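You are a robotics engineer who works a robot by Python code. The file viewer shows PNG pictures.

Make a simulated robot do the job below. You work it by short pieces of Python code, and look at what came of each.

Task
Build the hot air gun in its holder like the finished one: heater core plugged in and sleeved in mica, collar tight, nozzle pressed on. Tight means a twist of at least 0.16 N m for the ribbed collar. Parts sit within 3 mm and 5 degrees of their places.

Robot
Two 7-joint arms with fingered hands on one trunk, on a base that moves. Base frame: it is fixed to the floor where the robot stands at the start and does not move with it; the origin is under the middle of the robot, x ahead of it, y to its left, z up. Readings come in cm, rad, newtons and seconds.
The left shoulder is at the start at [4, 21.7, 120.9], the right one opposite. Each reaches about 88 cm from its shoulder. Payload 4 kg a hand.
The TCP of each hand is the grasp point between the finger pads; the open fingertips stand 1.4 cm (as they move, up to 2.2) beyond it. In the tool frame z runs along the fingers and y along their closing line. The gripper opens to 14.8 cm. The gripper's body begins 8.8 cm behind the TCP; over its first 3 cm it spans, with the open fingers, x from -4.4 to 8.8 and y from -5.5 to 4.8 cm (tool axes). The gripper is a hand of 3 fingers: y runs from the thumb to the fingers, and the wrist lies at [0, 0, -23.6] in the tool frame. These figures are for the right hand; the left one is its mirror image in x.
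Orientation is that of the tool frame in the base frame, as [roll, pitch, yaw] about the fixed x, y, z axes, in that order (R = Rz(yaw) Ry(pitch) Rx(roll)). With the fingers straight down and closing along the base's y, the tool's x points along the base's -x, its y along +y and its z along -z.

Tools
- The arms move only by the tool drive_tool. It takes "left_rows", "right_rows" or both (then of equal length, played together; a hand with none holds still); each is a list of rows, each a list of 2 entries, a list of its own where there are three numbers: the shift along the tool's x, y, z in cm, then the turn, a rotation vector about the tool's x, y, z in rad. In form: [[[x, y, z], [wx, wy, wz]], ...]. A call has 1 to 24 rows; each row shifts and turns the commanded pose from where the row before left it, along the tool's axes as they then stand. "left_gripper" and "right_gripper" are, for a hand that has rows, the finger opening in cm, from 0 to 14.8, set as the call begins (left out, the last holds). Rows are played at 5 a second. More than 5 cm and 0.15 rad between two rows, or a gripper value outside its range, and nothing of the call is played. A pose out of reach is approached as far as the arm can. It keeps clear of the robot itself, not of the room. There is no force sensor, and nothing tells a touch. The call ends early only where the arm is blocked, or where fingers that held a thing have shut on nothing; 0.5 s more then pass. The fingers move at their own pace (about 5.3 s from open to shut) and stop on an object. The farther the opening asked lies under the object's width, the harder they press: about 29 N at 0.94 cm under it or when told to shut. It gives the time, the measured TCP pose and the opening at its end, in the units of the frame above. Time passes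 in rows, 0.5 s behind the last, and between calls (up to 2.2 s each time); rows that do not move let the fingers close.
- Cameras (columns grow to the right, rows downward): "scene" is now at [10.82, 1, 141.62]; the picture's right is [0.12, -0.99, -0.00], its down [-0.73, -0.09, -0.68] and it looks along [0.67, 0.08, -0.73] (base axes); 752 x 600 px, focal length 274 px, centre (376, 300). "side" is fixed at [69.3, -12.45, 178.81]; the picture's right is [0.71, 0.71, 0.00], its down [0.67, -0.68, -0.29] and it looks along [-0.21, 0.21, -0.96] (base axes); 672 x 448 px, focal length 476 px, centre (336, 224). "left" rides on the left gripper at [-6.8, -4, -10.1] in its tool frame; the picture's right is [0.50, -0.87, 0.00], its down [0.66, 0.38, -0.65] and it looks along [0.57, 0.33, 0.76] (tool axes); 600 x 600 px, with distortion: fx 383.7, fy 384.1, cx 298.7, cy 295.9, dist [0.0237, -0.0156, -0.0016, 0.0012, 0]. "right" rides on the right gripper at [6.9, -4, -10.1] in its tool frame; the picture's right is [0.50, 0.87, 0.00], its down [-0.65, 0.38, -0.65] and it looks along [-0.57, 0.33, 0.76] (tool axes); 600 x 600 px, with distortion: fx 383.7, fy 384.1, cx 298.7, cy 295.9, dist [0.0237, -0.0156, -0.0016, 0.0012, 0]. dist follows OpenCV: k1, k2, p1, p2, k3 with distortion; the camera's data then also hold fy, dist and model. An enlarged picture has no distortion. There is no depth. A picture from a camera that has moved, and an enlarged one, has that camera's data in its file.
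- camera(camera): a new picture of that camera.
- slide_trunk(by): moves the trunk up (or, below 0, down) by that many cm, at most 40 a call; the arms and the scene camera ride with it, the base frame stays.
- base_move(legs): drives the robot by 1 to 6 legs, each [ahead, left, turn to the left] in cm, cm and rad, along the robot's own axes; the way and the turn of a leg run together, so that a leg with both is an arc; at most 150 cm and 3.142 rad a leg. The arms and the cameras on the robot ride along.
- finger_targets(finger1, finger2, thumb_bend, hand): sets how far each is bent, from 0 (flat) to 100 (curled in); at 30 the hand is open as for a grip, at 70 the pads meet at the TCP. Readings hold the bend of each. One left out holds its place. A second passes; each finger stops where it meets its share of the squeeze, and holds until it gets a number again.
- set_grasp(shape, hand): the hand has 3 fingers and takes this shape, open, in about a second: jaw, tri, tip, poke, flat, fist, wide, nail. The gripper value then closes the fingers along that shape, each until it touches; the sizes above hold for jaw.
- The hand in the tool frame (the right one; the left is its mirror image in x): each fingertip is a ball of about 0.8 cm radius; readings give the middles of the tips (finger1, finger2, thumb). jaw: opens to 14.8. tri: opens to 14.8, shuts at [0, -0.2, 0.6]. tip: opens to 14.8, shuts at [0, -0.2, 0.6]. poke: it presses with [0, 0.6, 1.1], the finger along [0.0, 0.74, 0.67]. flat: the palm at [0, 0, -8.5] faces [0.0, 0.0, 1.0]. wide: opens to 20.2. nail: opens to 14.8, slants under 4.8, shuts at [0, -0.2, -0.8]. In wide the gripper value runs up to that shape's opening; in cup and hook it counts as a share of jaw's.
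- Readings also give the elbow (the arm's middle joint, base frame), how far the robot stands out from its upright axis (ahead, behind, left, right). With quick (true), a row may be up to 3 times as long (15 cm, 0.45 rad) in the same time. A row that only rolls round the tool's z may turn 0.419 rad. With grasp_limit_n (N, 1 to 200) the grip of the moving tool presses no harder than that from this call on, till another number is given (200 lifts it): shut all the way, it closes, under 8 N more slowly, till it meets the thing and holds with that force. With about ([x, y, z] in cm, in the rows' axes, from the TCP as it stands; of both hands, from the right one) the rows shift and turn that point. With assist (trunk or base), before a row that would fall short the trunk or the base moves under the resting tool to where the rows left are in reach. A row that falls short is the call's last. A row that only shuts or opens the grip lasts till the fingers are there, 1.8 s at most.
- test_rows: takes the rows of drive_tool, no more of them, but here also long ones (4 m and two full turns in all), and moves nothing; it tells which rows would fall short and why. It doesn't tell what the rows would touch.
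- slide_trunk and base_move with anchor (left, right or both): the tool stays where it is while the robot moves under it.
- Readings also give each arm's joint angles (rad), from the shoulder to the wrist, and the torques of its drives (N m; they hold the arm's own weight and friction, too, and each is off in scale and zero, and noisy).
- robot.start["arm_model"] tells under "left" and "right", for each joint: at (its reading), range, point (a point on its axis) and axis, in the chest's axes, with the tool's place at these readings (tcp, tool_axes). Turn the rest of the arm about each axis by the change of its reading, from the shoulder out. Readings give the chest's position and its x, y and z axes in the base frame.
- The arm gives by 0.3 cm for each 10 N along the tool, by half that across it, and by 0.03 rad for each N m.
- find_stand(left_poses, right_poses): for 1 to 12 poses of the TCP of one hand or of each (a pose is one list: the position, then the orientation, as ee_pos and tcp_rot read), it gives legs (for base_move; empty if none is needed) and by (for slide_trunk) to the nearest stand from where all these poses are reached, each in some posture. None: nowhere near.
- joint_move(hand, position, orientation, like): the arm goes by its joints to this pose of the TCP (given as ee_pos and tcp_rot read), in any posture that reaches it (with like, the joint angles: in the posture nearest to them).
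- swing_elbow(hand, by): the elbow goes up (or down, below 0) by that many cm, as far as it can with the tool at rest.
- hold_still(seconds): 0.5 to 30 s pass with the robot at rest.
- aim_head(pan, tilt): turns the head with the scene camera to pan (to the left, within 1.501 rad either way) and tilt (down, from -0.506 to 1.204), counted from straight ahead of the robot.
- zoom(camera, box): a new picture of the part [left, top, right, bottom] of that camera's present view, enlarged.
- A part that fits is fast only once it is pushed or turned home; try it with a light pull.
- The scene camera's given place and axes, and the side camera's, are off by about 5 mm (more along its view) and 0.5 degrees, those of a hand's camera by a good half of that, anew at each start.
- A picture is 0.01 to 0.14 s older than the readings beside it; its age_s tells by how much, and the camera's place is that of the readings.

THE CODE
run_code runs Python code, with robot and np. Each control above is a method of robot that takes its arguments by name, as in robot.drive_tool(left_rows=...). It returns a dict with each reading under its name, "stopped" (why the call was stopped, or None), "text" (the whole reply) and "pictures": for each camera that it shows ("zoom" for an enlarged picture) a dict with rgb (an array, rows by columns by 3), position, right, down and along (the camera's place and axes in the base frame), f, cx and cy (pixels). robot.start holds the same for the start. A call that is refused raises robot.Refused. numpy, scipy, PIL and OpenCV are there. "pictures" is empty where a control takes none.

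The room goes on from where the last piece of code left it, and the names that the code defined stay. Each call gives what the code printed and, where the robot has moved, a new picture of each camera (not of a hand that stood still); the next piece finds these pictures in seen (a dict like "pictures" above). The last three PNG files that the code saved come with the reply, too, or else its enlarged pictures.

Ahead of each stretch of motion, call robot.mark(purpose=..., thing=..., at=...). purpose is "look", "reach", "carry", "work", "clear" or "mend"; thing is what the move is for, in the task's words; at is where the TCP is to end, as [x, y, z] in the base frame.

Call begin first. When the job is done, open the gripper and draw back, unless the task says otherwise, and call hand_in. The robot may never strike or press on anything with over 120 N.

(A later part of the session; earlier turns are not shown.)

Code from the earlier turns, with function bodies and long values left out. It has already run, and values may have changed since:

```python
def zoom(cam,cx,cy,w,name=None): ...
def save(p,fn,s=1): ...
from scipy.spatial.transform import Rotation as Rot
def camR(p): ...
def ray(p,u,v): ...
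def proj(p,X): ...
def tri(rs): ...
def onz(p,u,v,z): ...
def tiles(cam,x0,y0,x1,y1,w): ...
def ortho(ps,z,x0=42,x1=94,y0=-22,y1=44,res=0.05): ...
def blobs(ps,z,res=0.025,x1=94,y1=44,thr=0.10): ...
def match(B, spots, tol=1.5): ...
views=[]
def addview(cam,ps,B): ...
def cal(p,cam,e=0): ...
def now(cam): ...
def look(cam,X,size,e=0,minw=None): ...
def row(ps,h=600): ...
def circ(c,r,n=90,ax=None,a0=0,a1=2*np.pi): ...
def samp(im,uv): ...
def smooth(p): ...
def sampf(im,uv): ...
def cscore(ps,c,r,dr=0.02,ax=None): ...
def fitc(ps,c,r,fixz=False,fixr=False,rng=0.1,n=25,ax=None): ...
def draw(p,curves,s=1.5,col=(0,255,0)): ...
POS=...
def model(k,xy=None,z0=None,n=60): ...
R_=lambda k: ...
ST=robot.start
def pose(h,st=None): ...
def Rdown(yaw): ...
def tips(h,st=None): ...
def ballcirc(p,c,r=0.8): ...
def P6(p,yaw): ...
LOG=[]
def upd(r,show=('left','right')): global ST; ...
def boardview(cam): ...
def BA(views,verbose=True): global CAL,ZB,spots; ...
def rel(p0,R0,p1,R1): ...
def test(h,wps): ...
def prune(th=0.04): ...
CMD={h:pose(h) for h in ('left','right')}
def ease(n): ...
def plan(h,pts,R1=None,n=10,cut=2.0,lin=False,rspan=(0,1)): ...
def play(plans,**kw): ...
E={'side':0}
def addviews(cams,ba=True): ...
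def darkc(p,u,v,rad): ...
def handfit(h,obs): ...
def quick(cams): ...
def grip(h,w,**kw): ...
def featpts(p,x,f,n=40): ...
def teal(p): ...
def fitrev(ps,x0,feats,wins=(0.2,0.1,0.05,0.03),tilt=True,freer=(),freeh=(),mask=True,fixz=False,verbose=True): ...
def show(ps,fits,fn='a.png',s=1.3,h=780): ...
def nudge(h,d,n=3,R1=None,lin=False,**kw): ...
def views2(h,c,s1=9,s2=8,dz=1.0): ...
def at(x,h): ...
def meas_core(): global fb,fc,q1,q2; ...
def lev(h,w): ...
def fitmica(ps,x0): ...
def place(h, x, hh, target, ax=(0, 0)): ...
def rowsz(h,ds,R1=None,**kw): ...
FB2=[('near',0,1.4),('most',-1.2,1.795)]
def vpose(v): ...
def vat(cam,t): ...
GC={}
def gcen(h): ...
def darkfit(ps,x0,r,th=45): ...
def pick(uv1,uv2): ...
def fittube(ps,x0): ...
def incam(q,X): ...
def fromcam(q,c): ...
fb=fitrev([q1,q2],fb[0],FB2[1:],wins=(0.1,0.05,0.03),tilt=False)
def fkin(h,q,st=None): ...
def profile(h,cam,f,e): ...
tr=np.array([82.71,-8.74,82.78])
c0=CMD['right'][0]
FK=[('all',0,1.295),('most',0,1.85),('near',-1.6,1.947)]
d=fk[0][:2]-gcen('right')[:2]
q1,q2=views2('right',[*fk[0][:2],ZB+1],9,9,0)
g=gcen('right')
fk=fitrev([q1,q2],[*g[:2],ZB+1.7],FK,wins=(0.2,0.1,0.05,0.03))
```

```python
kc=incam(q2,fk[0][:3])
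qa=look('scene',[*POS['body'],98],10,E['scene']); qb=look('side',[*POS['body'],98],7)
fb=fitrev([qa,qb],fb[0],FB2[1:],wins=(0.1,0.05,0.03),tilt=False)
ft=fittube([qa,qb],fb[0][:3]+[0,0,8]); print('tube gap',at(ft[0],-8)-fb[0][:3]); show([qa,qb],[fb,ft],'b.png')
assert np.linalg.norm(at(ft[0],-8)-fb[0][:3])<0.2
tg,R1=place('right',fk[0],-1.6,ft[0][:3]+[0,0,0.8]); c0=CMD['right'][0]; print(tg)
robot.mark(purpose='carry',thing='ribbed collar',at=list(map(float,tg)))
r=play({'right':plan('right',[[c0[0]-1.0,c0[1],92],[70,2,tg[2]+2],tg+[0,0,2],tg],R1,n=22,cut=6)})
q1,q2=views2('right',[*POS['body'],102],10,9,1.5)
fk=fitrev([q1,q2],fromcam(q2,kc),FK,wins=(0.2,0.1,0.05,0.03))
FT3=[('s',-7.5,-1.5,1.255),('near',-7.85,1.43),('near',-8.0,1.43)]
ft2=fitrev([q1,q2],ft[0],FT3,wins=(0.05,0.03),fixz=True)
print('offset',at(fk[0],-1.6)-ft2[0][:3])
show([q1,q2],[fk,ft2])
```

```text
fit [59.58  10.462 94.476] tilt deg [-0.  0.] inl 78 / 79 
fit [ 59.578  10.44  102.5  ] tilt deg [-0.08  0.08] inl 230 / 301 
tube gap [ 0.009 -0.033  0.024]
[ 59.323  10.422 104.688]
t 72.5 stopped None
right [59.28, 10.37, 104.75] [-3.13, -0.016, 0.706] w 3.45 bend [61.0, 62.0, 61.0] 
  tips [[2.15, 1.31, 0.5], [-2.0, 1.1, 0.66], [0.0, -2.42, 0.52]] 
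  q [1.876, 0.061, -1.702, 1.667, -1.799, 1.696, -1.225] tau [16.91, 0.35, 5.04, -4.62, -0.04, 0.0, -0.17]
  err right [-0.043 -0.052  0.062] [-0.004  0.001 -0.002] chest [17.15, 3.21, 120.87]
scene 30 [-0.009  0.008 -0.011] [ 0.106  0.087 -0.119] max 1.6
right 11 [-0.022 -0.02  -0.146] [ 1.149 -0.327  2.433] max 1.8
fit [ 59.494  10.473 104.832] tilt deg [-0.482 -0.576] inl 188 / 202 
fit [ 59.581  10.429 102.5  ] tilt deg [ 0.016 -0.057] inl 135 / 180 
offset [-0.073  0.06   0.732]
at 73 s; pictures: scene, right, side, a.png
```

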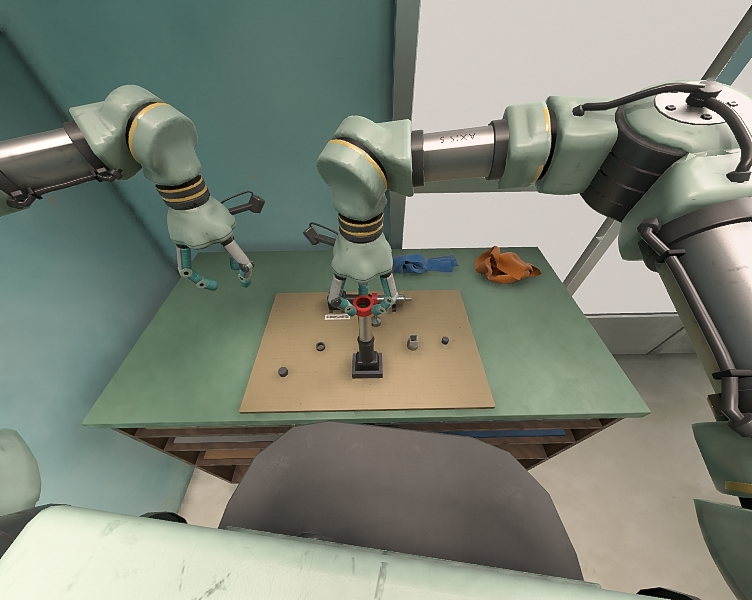

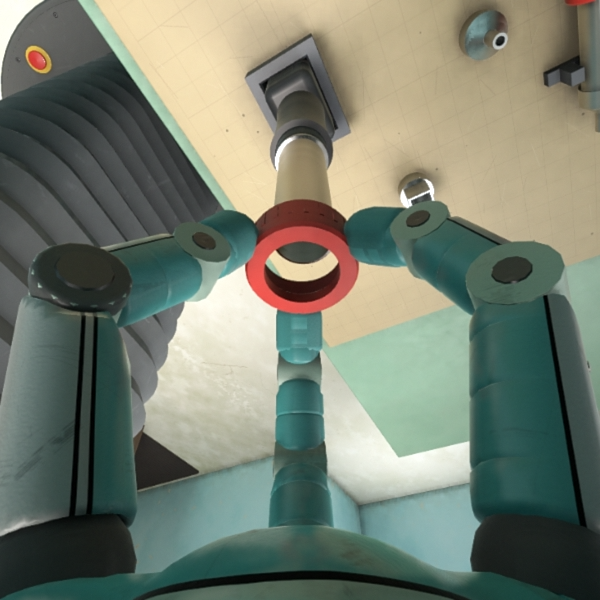

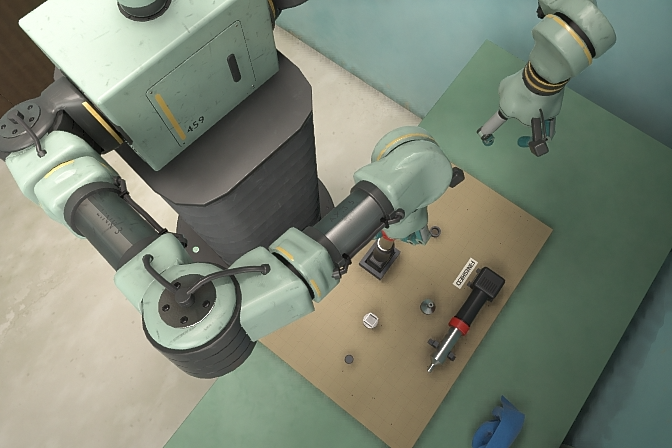

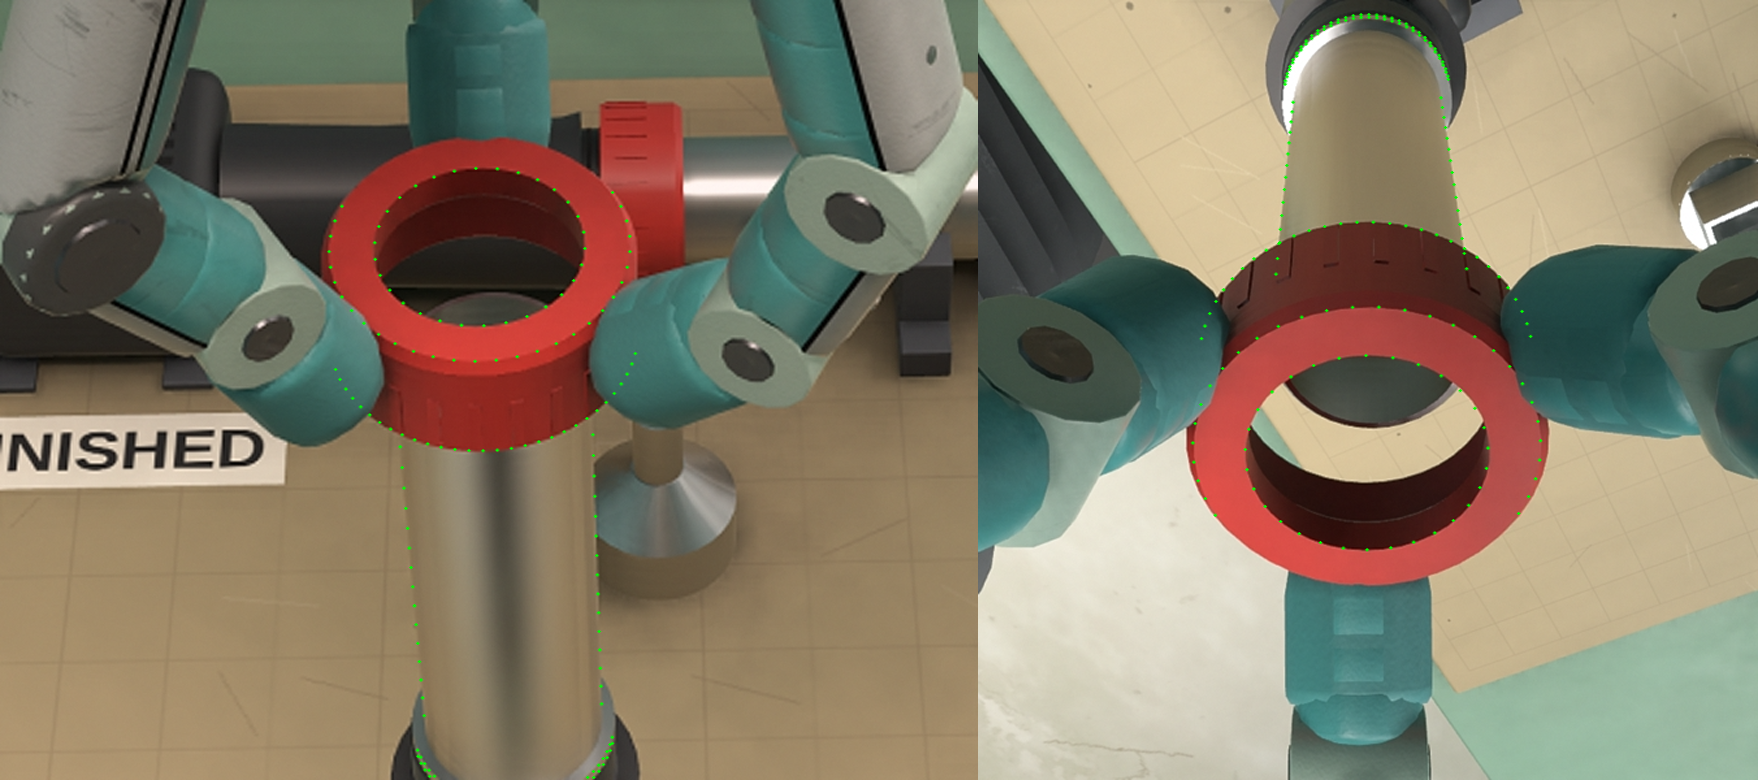

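```python
kc=incam(q2,fk[0][:3])
tg,R1=place('right',fk[0],-0.55,[59.58,10.435,102.5+0.17])
r=play({'right':plan('right',[tg],R1,n=4)})
q1,q2=views2('right',[*POS['body'],101.5],9,8,1.0)
fk=fitrev([q1,q2],fromcam(q2,kc),FK,wins=(0.2,0.1,0.05,0.03))
ft2=fitrev([q1,q2],ft[0],[('far',0,1.122),('s',-7,-3,1.255)],wins=(0.04,0.03),fixz=True)
print('offset',at(fk[0],-0.55)-ft2[0][:3])
show([q1,q2],[fk,ft2])
```

```text
t 73.7 stopped None
right [59.45, 10.43, 103.21] [-3.134, -0.002, 0.704] w 3.45 bend [61.0, 62.0, 61.0] 
  tips [[2.15, 1.31, 0.5], [-2.0, 1.1, 0.66], [0.0, -2.42, 0.52]] 
  q [1.852, 0.054, -1.723, 1.663, -1.812, 1.684, -1.222] tau [16.93, 0.96, 5.07, -4.49, -0.14, -0.08, -0.15]
  err right [0.041 0.047 0.131] [-0.006  0.    -0.004] chest [17.15, 3.22, 120.87]
scene 30 [-0.002  0.007 -0.011] [ 0.07   0.109 -0.161] max 1.7
right 10 [-0.049  0.107  0.09 ] [ 0.107 -1.124  1.857] max 1.3
fit [ 59.591  10.363 103.286] tilt deg [0.013 0.133] inl 180 / 202 
fit [ 59.576  10.406 102.5  ] tilt deg [-0.088 -0.268] inl 135 / 158 
offset [ 0.015 -0.044  0.235]
at 74 s; pictures: scene, right, side, a.png
```

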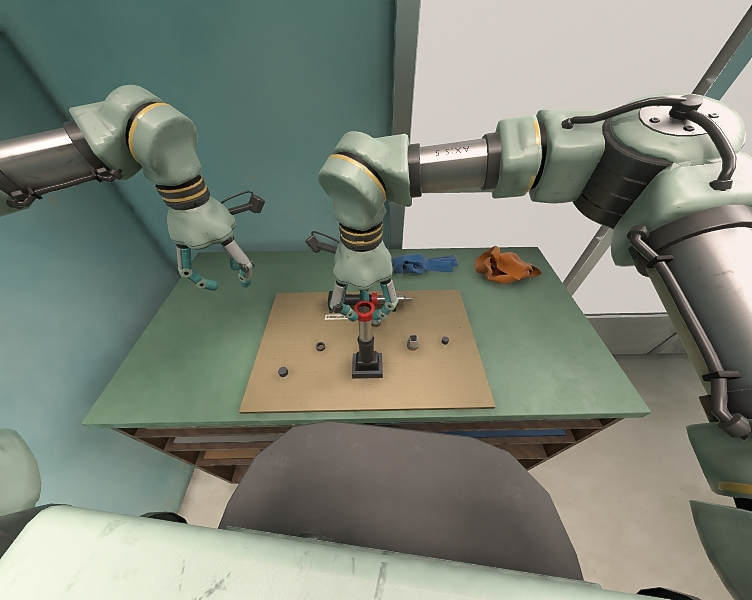

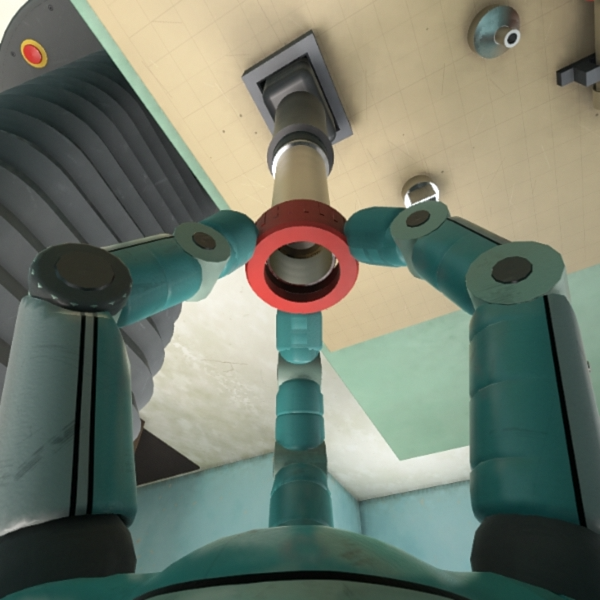

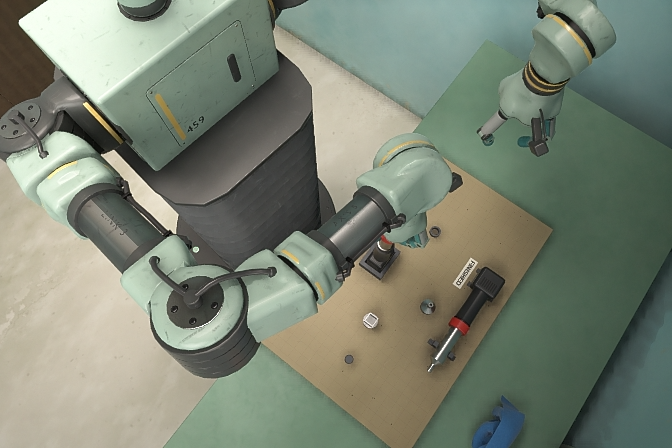

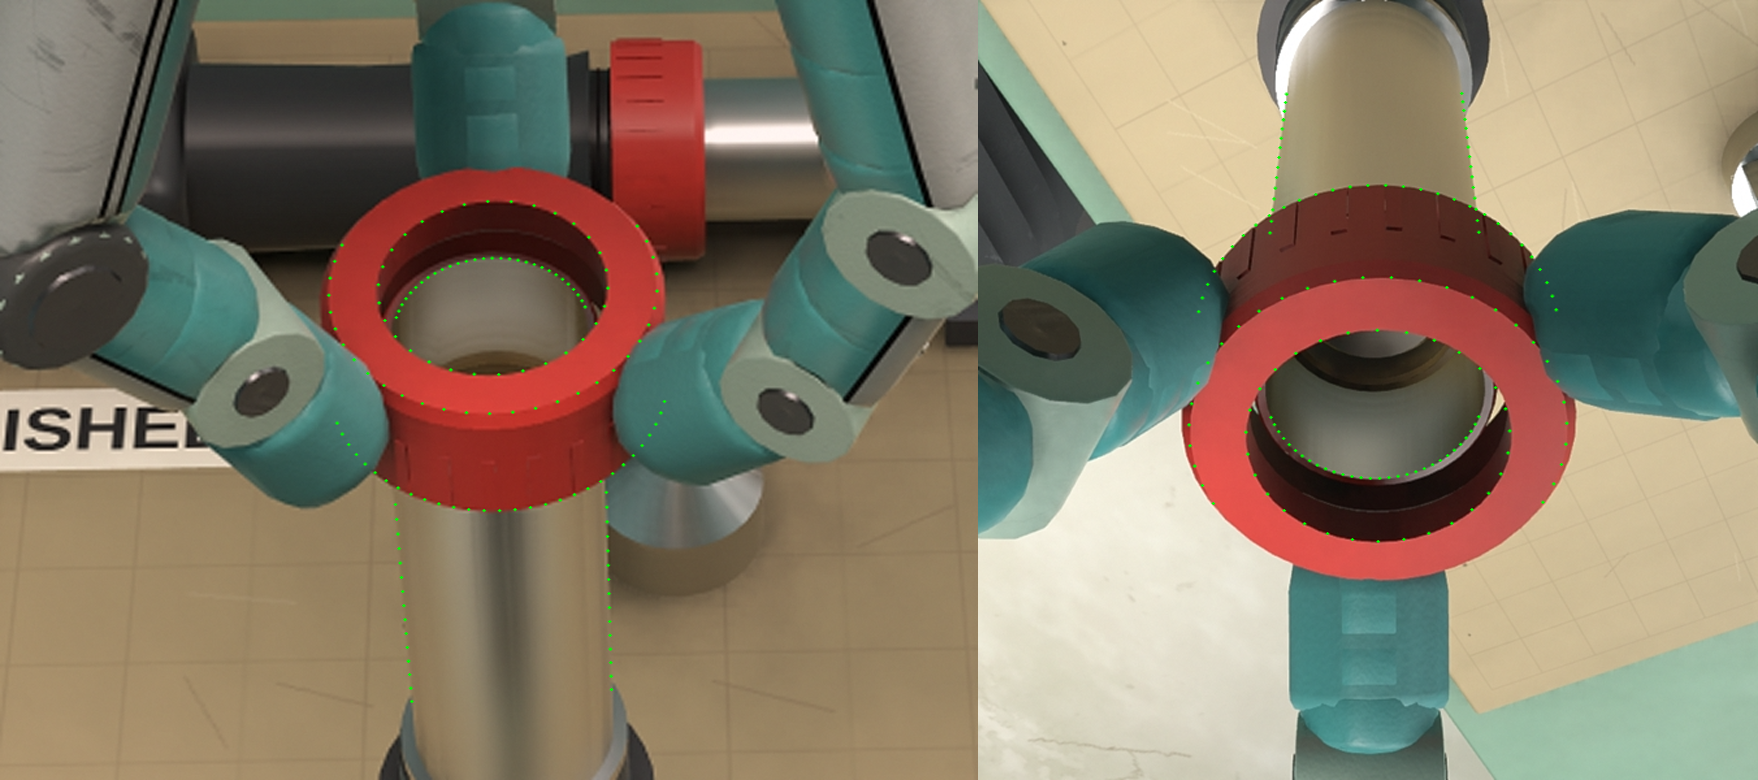

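```python
def truepose(h):
    v=[v for v in views if v['cam']==h][-1]; o1,R1=vpose(v); o0,R0=vpose({**v,'e':0}); p,R=pose(h); D=R1@R0.T
    return o1+D@(p-o0),D@R
def intool(h,x):
    p,R=truepose(h); a=np.array([x[3],x[4],1]); return R.T@(x[:3]-p),R.T@a/np.linalg.norm(a)
print(intool('right',fk[0]))
kc=incam(q2,fk[0][:3])
robot.mark(purpose='carry',thing='ribbed collar',at=[59.43,10.42,96.2])
r=rowsz('right',[[-0.01,0.05,-0.08],[-0.01,0.055,-0.25],[-0.01,0.055,-0.5],[-0.01,0.055,-0.85],[-0.01,0.055,-1.3]])
q1,q2=views2('right',[*POS['body'],101],9,8,1.0)
fk=fitrev([q1,q2],fromcam(q2,kc),[('near',0,1.295)]+FK[1:],wins=(0.1,0.05,0.03))
ft2=fitrev([q1,q2],ft[0],[('all',0,1.122),('s',-7,-4,1.255)],wins=(0.04,0.03))
print('offset',at(fk[0],-0.55)-ft2[0][:3],intool('right',fk[0]))
show([q1,q2],[fk,ft2]); print([l for l in r['text'].split('\n') if 'allow' in l])
```

```text
(array([ 0.215,  0.126, -0.075]), array([ 0.004, -0.009, -1.   ]))
t 75.2 stopped None
right [59.29, 10.34, 101.88] [-3.134, -0.002, 0.704] w 3.45 bend [61.0, 62.0, 61.0] 
  tips [[2.15, 1.31, 0.5], [-2.0, 1.1, 0.66], [0.0, -2.42, 0.52]] 
  q [1.829, 0.051, -1.735, 1.67, -1.827, 1.665, -1.203] tau [16.93, 0.44, 5.1, -3.84, -0.16, -0.08, -0.08]
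  err right [-0.109 -0.098  0.101] [-0.006  0.    -0.004] chest [17.15, 3.21, 120.87]
scene 30 [-0.013  0.005 -0.008] [ 0.07   0.099 -0.14 ] max 1.5
right 10 [-0.12   0.063 -0.076] [-0.211 -1.156 -0.607] max 1.5
fit [ 59.572  10.44  101.954] tilt deg [0.017 0.01 ] inl 189 / 202 
fit [ 59.576  10.428 102.499] tilt deg [-0.064 -0.021] inl 146 / 152 
offset [-0.004  0.012 -1.095] (array([0.349, 0.223, 0.026]), array([ 0.002, -0.009, -1.   ]))
["right joints allow a turn about the tool's z of: [4.712, -1.745]"]
at 75 s; pictures: scene, right, side, a.png
```

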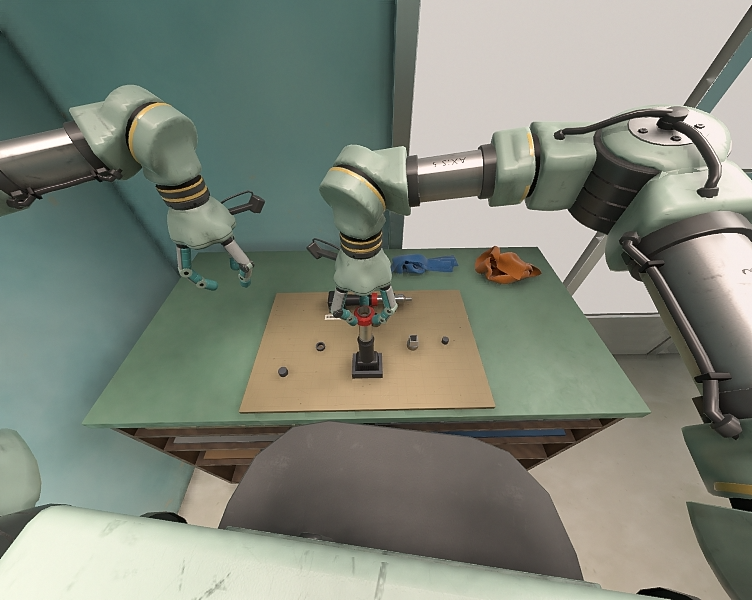

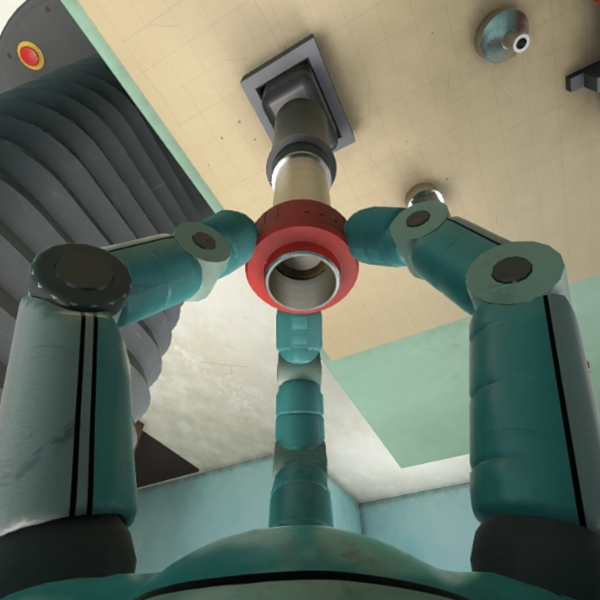

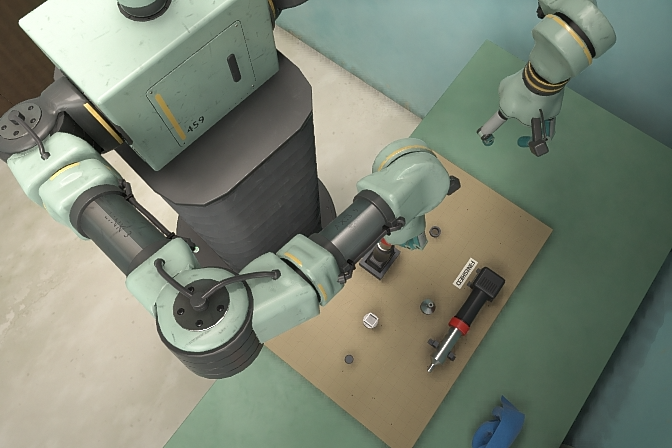

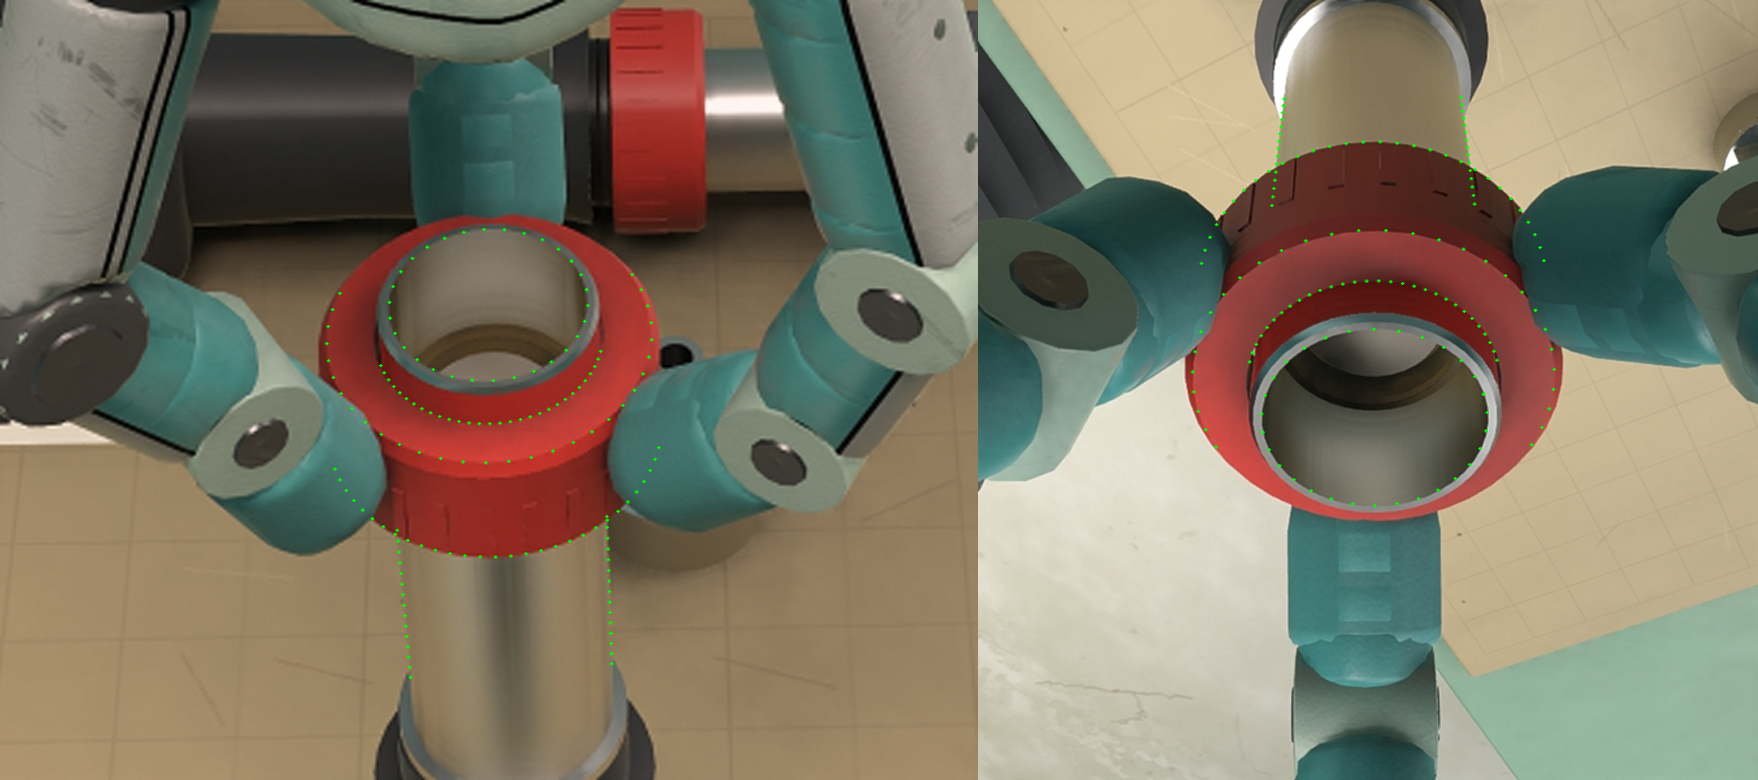

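```python
def mount(h):
    ps=[];Rs=[]
    for v in views:
        if v['cam']!=h or 't' not in v: continue
        st=[l for l in LOG if l['clock']==v['t']][-1]; p,R=pose(h,st); ps.append(R.T@(v['o']-p)); Rs.append(R.T@v['R'])
    print(h,len(ps),np.mean(ps,0),np.std(ps,0))
    R=Rot.from_matrix(Rs).mean().as_matrix(); c=CAL[h]
    return np.mean(ps,0)+R@c[:3],R@Rot.from_rotvec(c[3:]).as_matrix()
MT={h:mount(h) for h in ('left','right')}
def truepose(h):
    v=[v for v in views if v['cam']==h][-1]; o,R1=vpose(v); R=R1@MT[h][1].T
    return o-R@MT[h][0],R
KC,KA=intool('right',fk[0]); print(KC,KA,truepose('right')[0],CMD['right'][0])
for h in MT: print(h,'grip centre in tool',MT[h][0]+MT[h][1]@GC[h])
```

```text
left 19 [ -6.803  -3.986 -10.175] [0.1   0.074 0.065]
right 18 [  6.848  -3.992 -10.127] [0.104 0.136 0.075]
[ 0.214 -0.016 -0.004] [ 0.003 -0.009 -1.   ] [ 59.42   10.29  101.949] [ 59.399  10.438 101.779]
left grip centre in tool [0.047 0.049 0.386]
right grip centre in tool [ 0.016 -0.039  0.417]
at 75 s; pictures: none, as the robot has not moved
```

```python
KC=np.array([0.205,-0.02,0.0])
def screw(h,ang,d,n,lin=False):
    # ang>0: clockwise from above, about the held collar's axis
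    p,R=CMD[h]; c=p+R@KC; out=[]
    for s in (np.arange(1,n+1)/n if lin else ease(n)):
        R1=R@Rot.from_rotvec(-KA*ang*s).as_matrix(); out.append((c+s*np.array(d,float)-R1@KC,R1))
    return out
r=play({'right':screw('right',-1.65,[0.005,0.01,-5.5],15)})
FK2=[('near',0,1.295),('near',0,1.85),('near',-1.6,1.947)]
def meas_collar(fn='a.png'):
    global q1,q2,fk,fb
    q1,q2=views2('right',[*POS['body'],95.0],8,8,0.3)
    fk=fitrev([q1,q2],fromcam(q2,kc),FK2,wins=(0.15,0.1,0.05,0.03))
    fb=fitrev([q1,q2],[59.58,10.46,94.49],[('near',-1.2,1.795)],wins=(0.08,0.05,0.03),tilt=False,fixz=True)
    print('collar top over handle top',fk[0][:3]-[59.58,10.46,94.49],'in tool',intool('right',fk[0]),'tcp',truepose('right')[0])
    show([q1,q2],[fk,fb],fn); print([l for l in ST['text'].split('\n') if 'allow' in l])
meas_collar()
```

```text
t 78.6 stopped None
right [59.72, 10.52, 96.28] [-3.128, -0.005, 2.354] w 3.45 bend [61.0, 62.0, 61.0] 
  tips [[2.15, 1.31, 0.5], [-2.0, 1.1, 0.66], [0.0, -2.42, 0.52]] 
  q [1.805, 0.01, -1.888, 1.655, -1.775, 1.484, -2.787] tau [17.94, 0.23, 4.78, -4.31, -0.02, 0.11, -0.16]
  err right [0.014 0.054 0.001] [-0.007  0.005 -0.004] chest [17.15, 3.22, 120.83]
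scene 30 [ 0.012 -0.016 -0.006] [-0.253  0.045 -0.048] max 1.7
right 12 [-0.047 -0.062 -0.011] [1.634 0.239 3.917] max 4.2
fit [59.563 10.448 96.376] tilt deg [0.527 0.265] inl 202 / 208 
fit [59.587 10.453 94.49 ] tilt deg [0. 0.] inl 75 / 75 
collar top over handle top [-0.017 -0.012  1.886] in tool (array([ 0.227, -0.021, -0.037]), array([ 0.001, -0.002, -1.   ])) tcp [59.737 10.302 96.338]
["right joints allow a turn about the tool's z of: [6.283, -0.175]"]
at 79 s; pictures: scene, right, side, a.png
```

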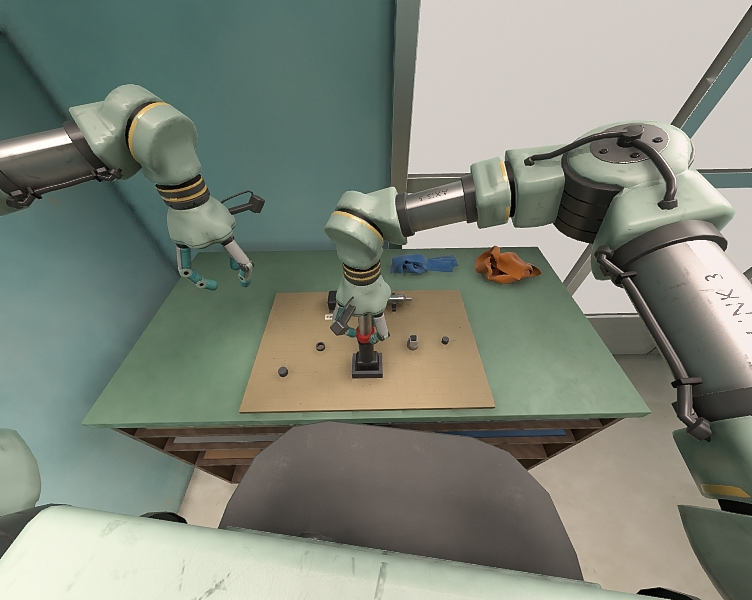

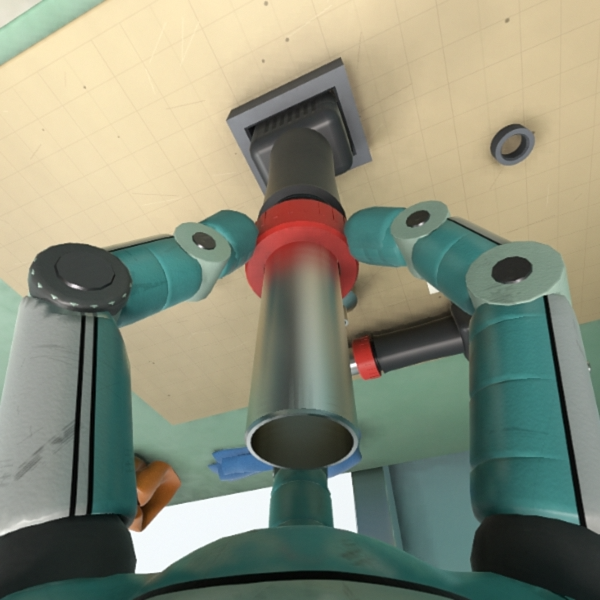

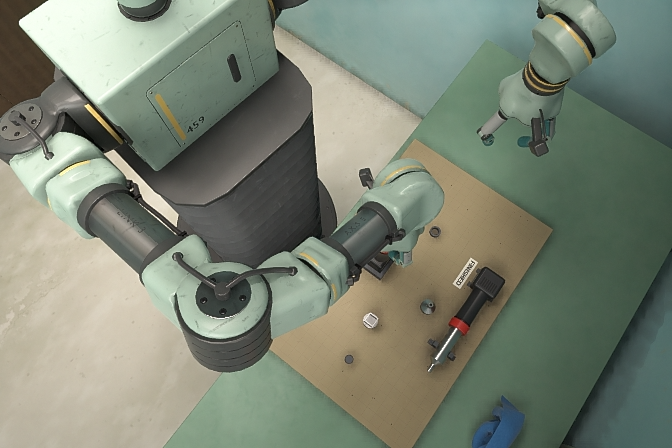

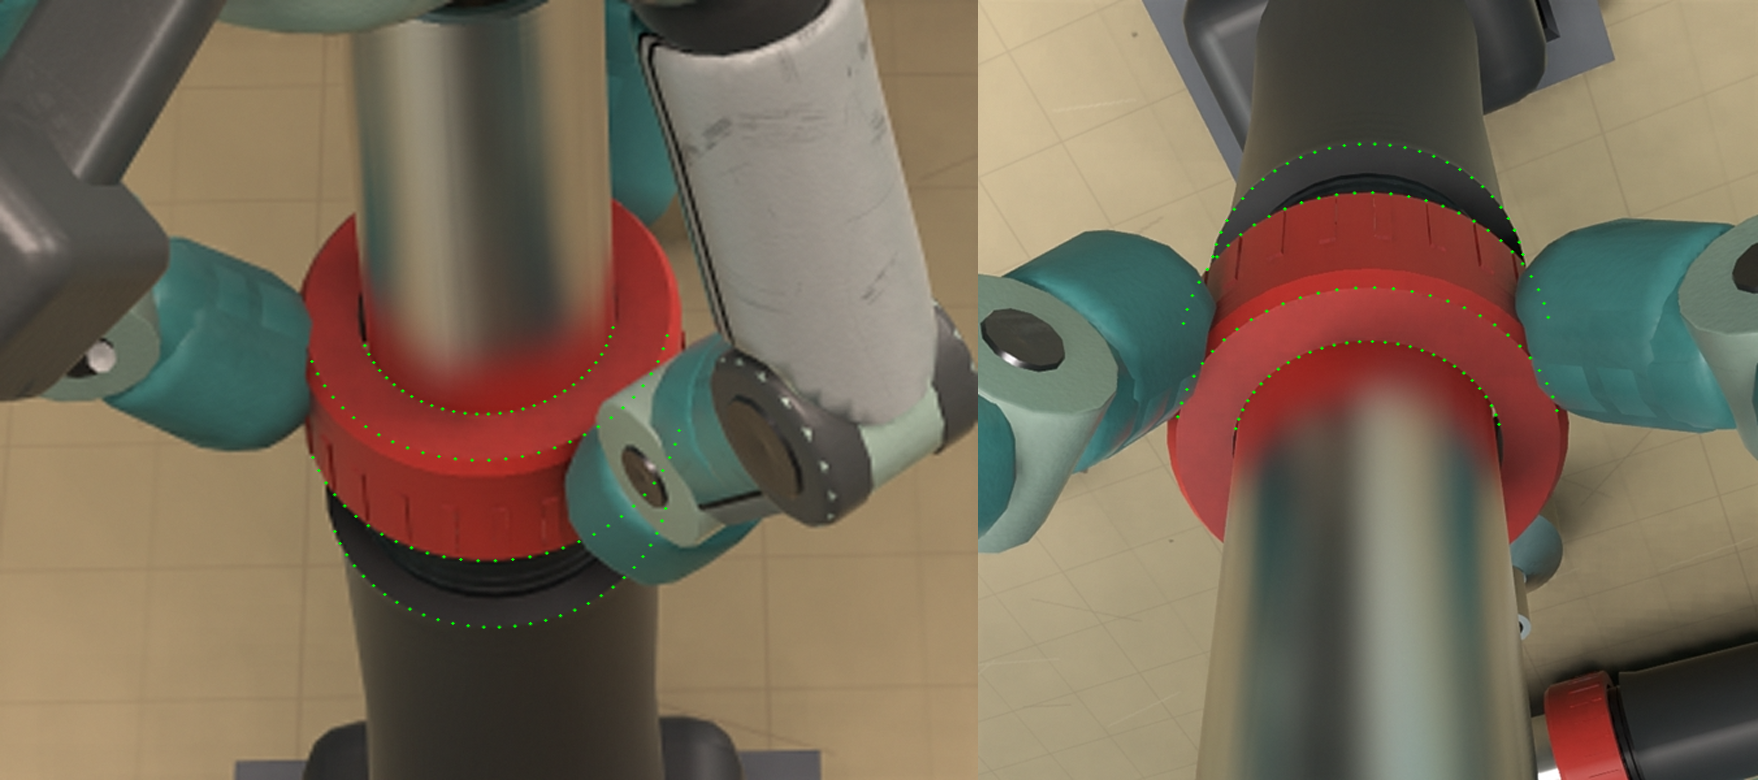

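```python
KC=np.array([0.215,-0.02,0.0]); KA=np.array([0.002,-0.006,-1]); KA/=np.linalg.norm(KA)
robot.mark(purpose='work',thing='ribbed collar',at=[59.6,10.45,95.2])
r=nudge('right',[0.01,0.005,-0.95],5)
meas_collar()
```

```text
t 80.1 stopped None
right [59.76, 10.39, 95.79] [-3.13, -0.002, 2.352] w 3.56 bend [61.0, 63.0, 60.0] 
  tips [[2.2, 1.24, 0.41], [-1.89, 1.01, 0.61], [0.0, -2.42, 0.52]] 
  q [1.794, 0.009, -1.895, 1.649, -1.782, 1.475, -2.784] tau [14.6, -0.33, 2.94, -4.11, -0.28, -0.19, -0.18]
  err right [ 0.044 -0.081  0.461] [-0.007  0.002 -0.006] chest [17.08, 3.14, 120.75]
scene 30 [ 0.031 -0.032  0.004] [-0.339 -0.289  0.068] max 1.3
right 12 [-0.041 -0.017  0.07 ] [0.444 0.468 1.723] max 1.4
fit [59.594 10.425 95.887] tilt deg [0.508 0.177] inl 201 / 207 
fit [59.587 10.425 94.49 ] tilt deg [ 0. -0.] inl 70 / 72 
collar top over handle top [ 0.014 -0.035  1.397] in tool (array([ 0.219, -0.055, -0.116]), array([-0.001, -0.001, -1.   ])) tcp [59.786 10.308 95.769]
["right joints allow a turn about the tool's z of: [6.283, -0.175]"]
at 80 s; pictures: scene, right, side, a.png
```

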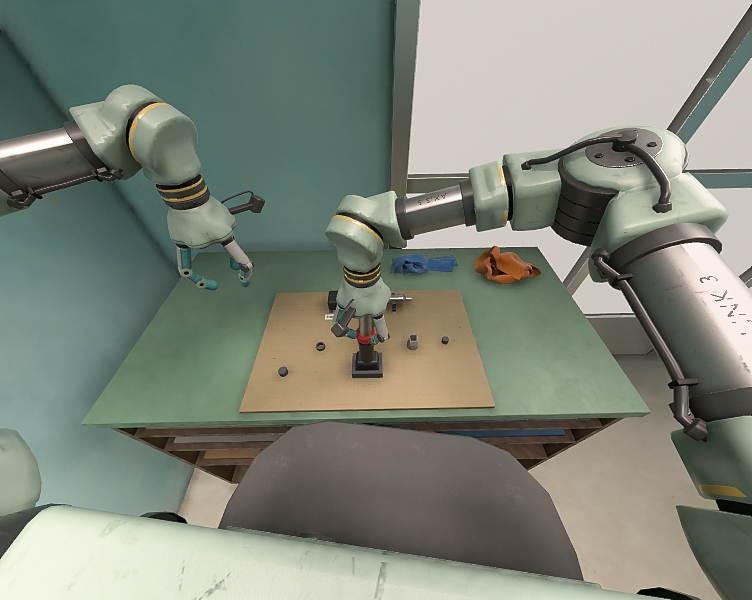

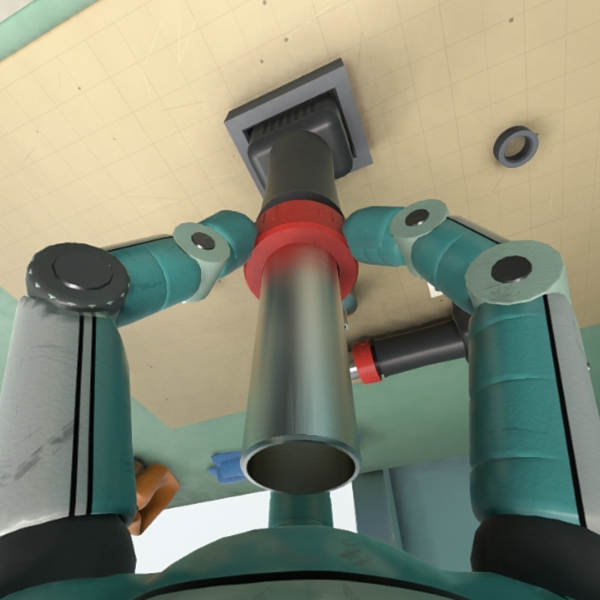

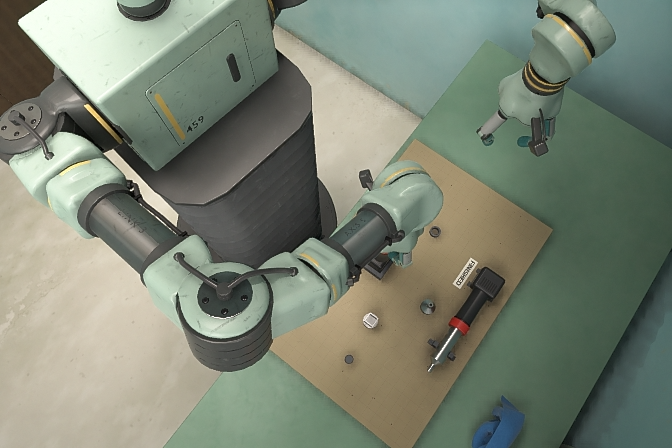

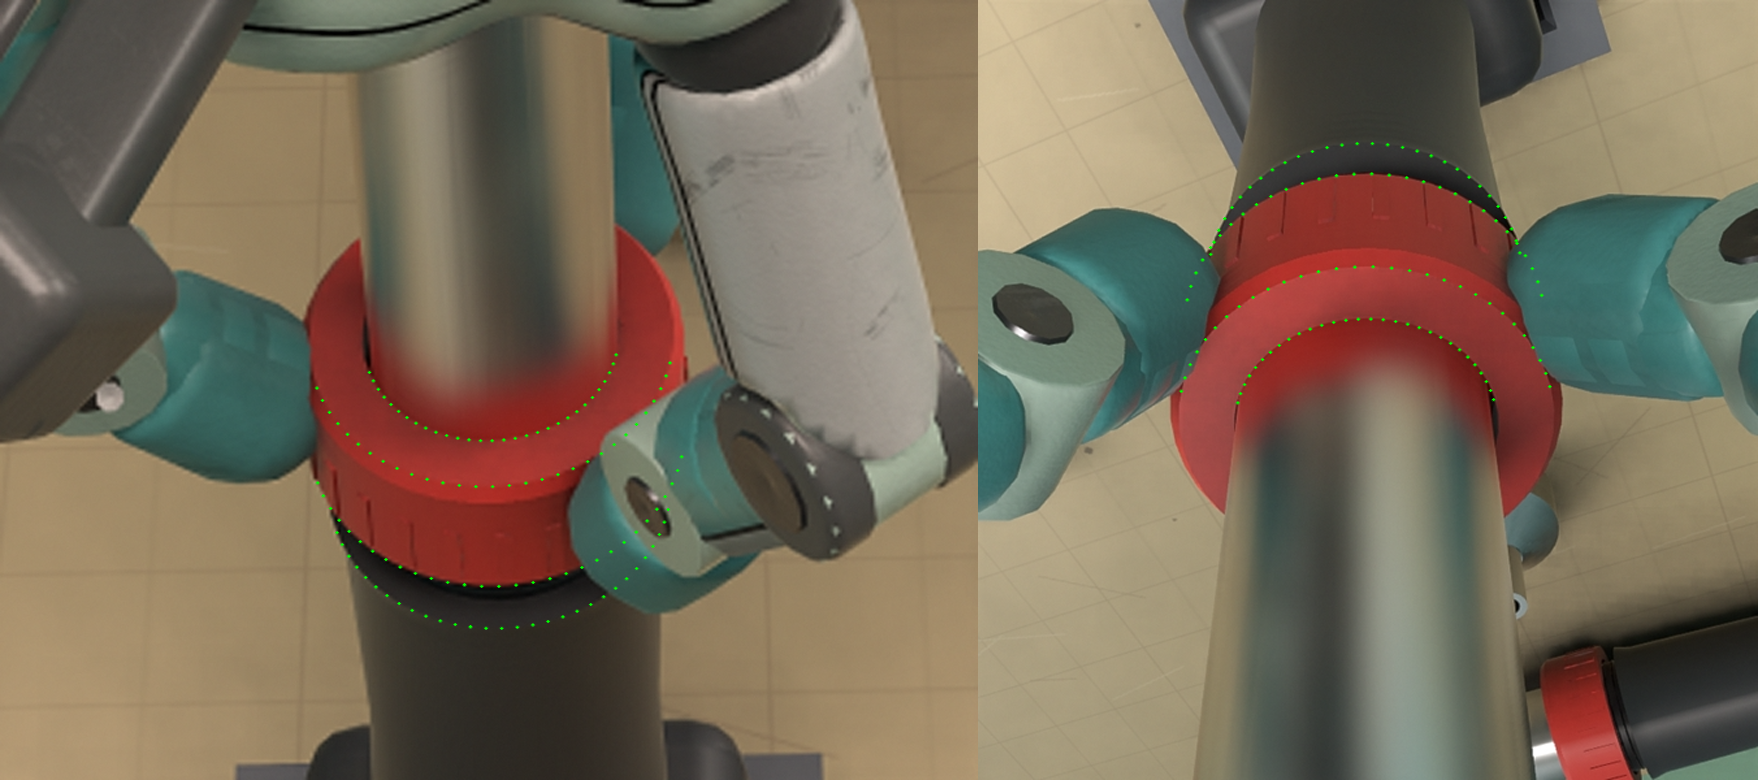

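```python
r=play({'right':screw('right',1.65,[0,0.01,0.05],11,lin=False)}) if False else play({'right':screw('right',1.65,[0,0.01,0.05],12,lin=True)})
meas_collar()
```

```text
t 83.2 stopped None
right [59.39, 10.31, 95.74] [-3.134, -0.008, 0.709] w 3.55 bend [61.0, 63.0, 60.0] 
  tips [[2.2, 1.24, 0.41], [-1.85, 1.06, 0.48], [0.0, -2.42, 0.52]] 
  q [1.703, 0.047, -1.778, 1.681, -1.943, 1.606, -1.147] tau [14.39, 0.14, 3.28, -3.13, -0.2, -0.02, -0.03]
  err right [-0.009 -0.153  0.36 ] [ 0.002 -0.006  0.001] chest [17.1, 3.15, 120.78]
scene 30 [ 0.03  -0.042  0.005] [-0.503 -0.334  0.015] max 1.9
right 9 [-0.096  0.095  0.077] [-0.882 -0.201 -0.219] max 1.2
fit [59.577 10.435 95.857] tilt deg [ 0.515 -0.342] inl 199 / 203 
fit [59.578 10.427 94.49 ] tilt deg [ 0. -0.] inl 72 / 74 
collar top over handle top [-0.003 -0.025  1.367] in tool (array([ 0.234, -0.035, -0.142]), array([ 0.011,  0.002, -1.   ])) tcp [59.423 10.258 95.713]
["right joints allow a turn about the tool's z of: [4.712, -1.92]"]
at 83 s; pictures: scene, right, side, a.png
```

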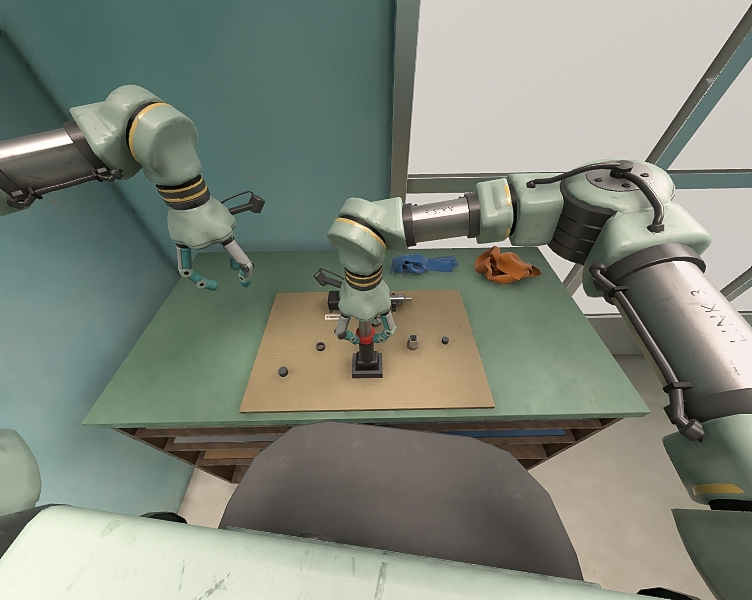

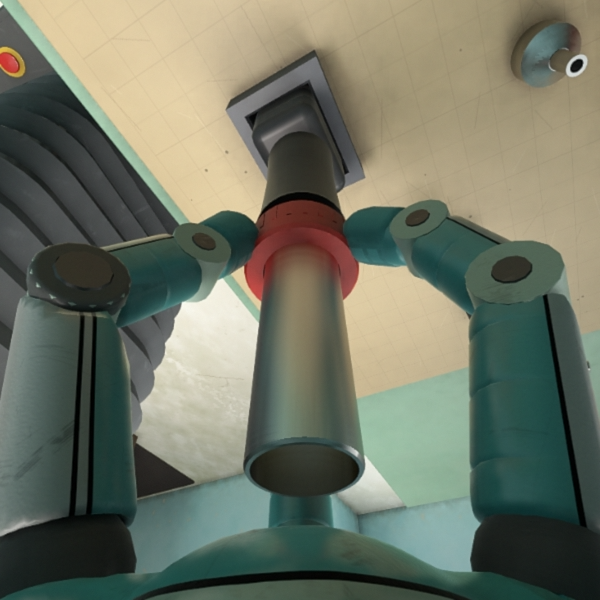

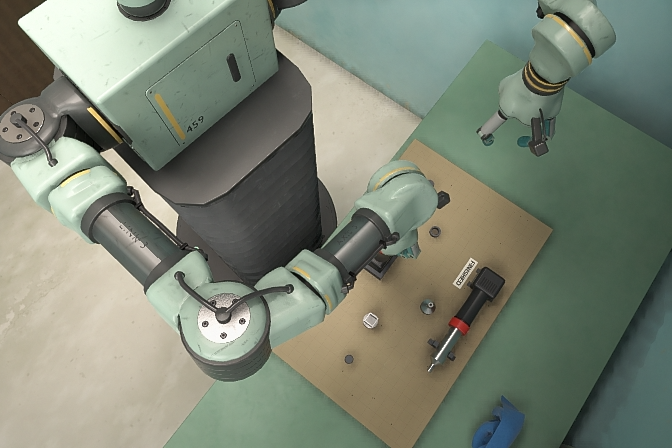

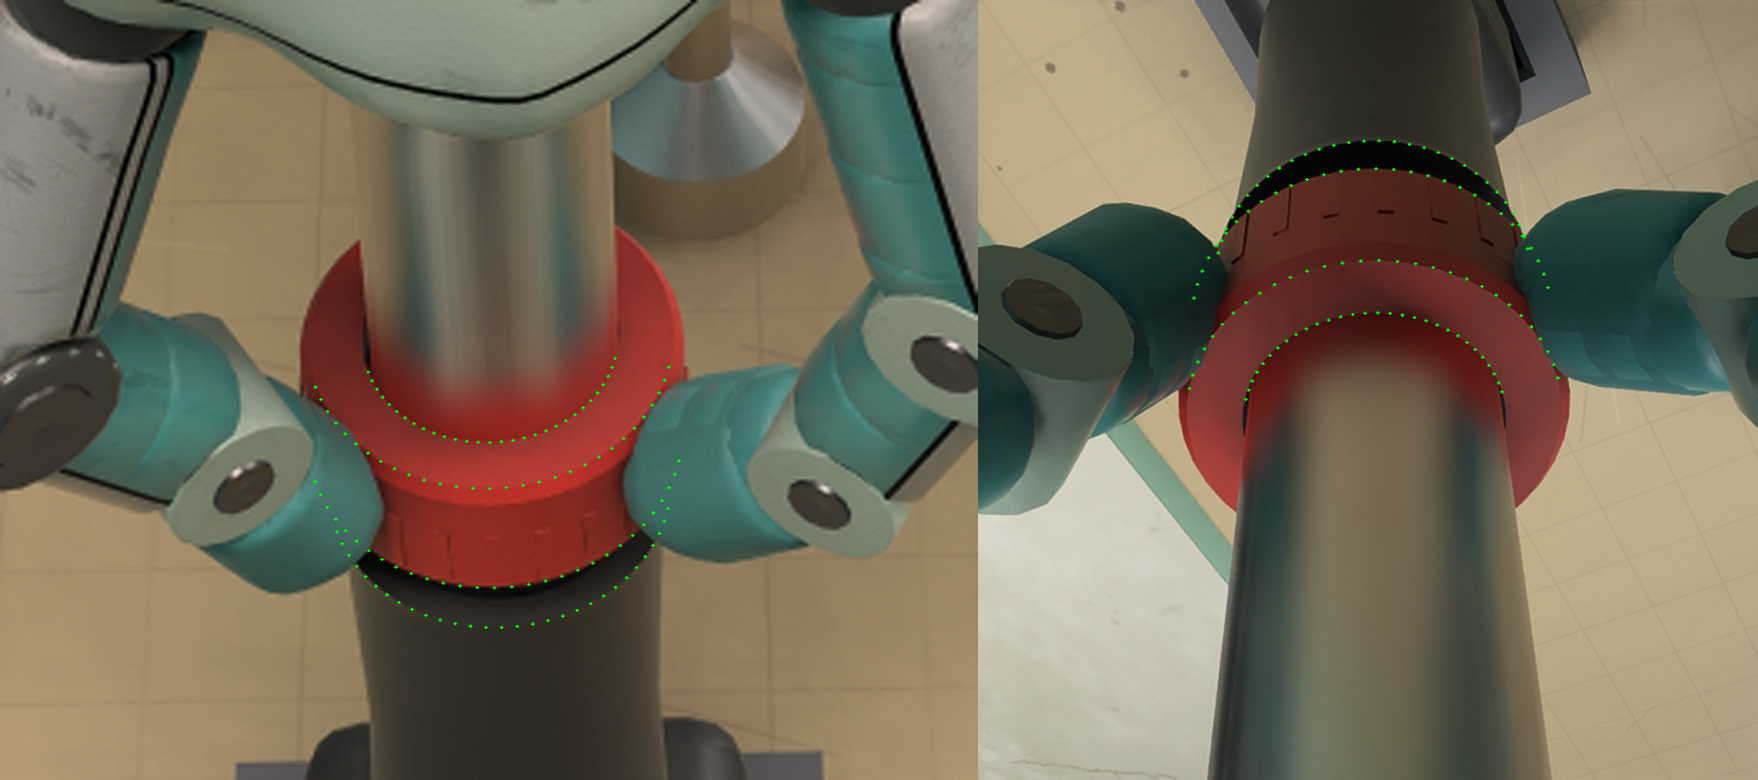

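```python
KC=np.array([0.225,-0.035,-0.1])
r=play({'right':screw('right',3.95,[0,0.0,-0.05],20)},quick=True)
meas_collar()
```

```text
t 87.9 stopped None
right [59.71, 10.58, 95.65] [-3.131, -0.007, 3.04] w 3.53 bend [61.0, 63.0, 60.0] 
  tips [[2.2, 1.24, 0.41], [-1.85, 1.06, 0.48], [0.0, -2.42, 0.52]] 
  q [1.388, 0.031, -1.386, 1.644, -2.522, 2.208, 2.47] tau [15.46, -1.98, 4.1, -2.31, -0.38, -0.13, -0.02]
  err right [-0.064 -0.067  0.32 ] [-0.008  0.003 -0.001] chest [17.1, 3.15, 120.76]
scene 30 [-0.001 -0.013 -0.005] [-0.153  0.053 -0.125] max 1.6
right 10 [ 0.001  0.063 -0.05 ] [-1.09   1.123  0.013] max 0.8
fit [59.56  10.472 95.726] tilt deg [0.594 0.076] inl 193 / 202 
fit [59.561 10.469 94.49 ] tilt deg [ 0. -0.] inl 66 / 70 
collar top over handle top [-0.02   0.012  1.236] in tool (array([ 0.212, -0.046, -0.109]), array([-0.003, -0.008, -1.   ])) tcp [59.775 10.495 95.616]
["right joints allow a turn about the tool's z of: [0.698, -5.76]"]
at 88 s; pictures: scene, right, side, a.png
```

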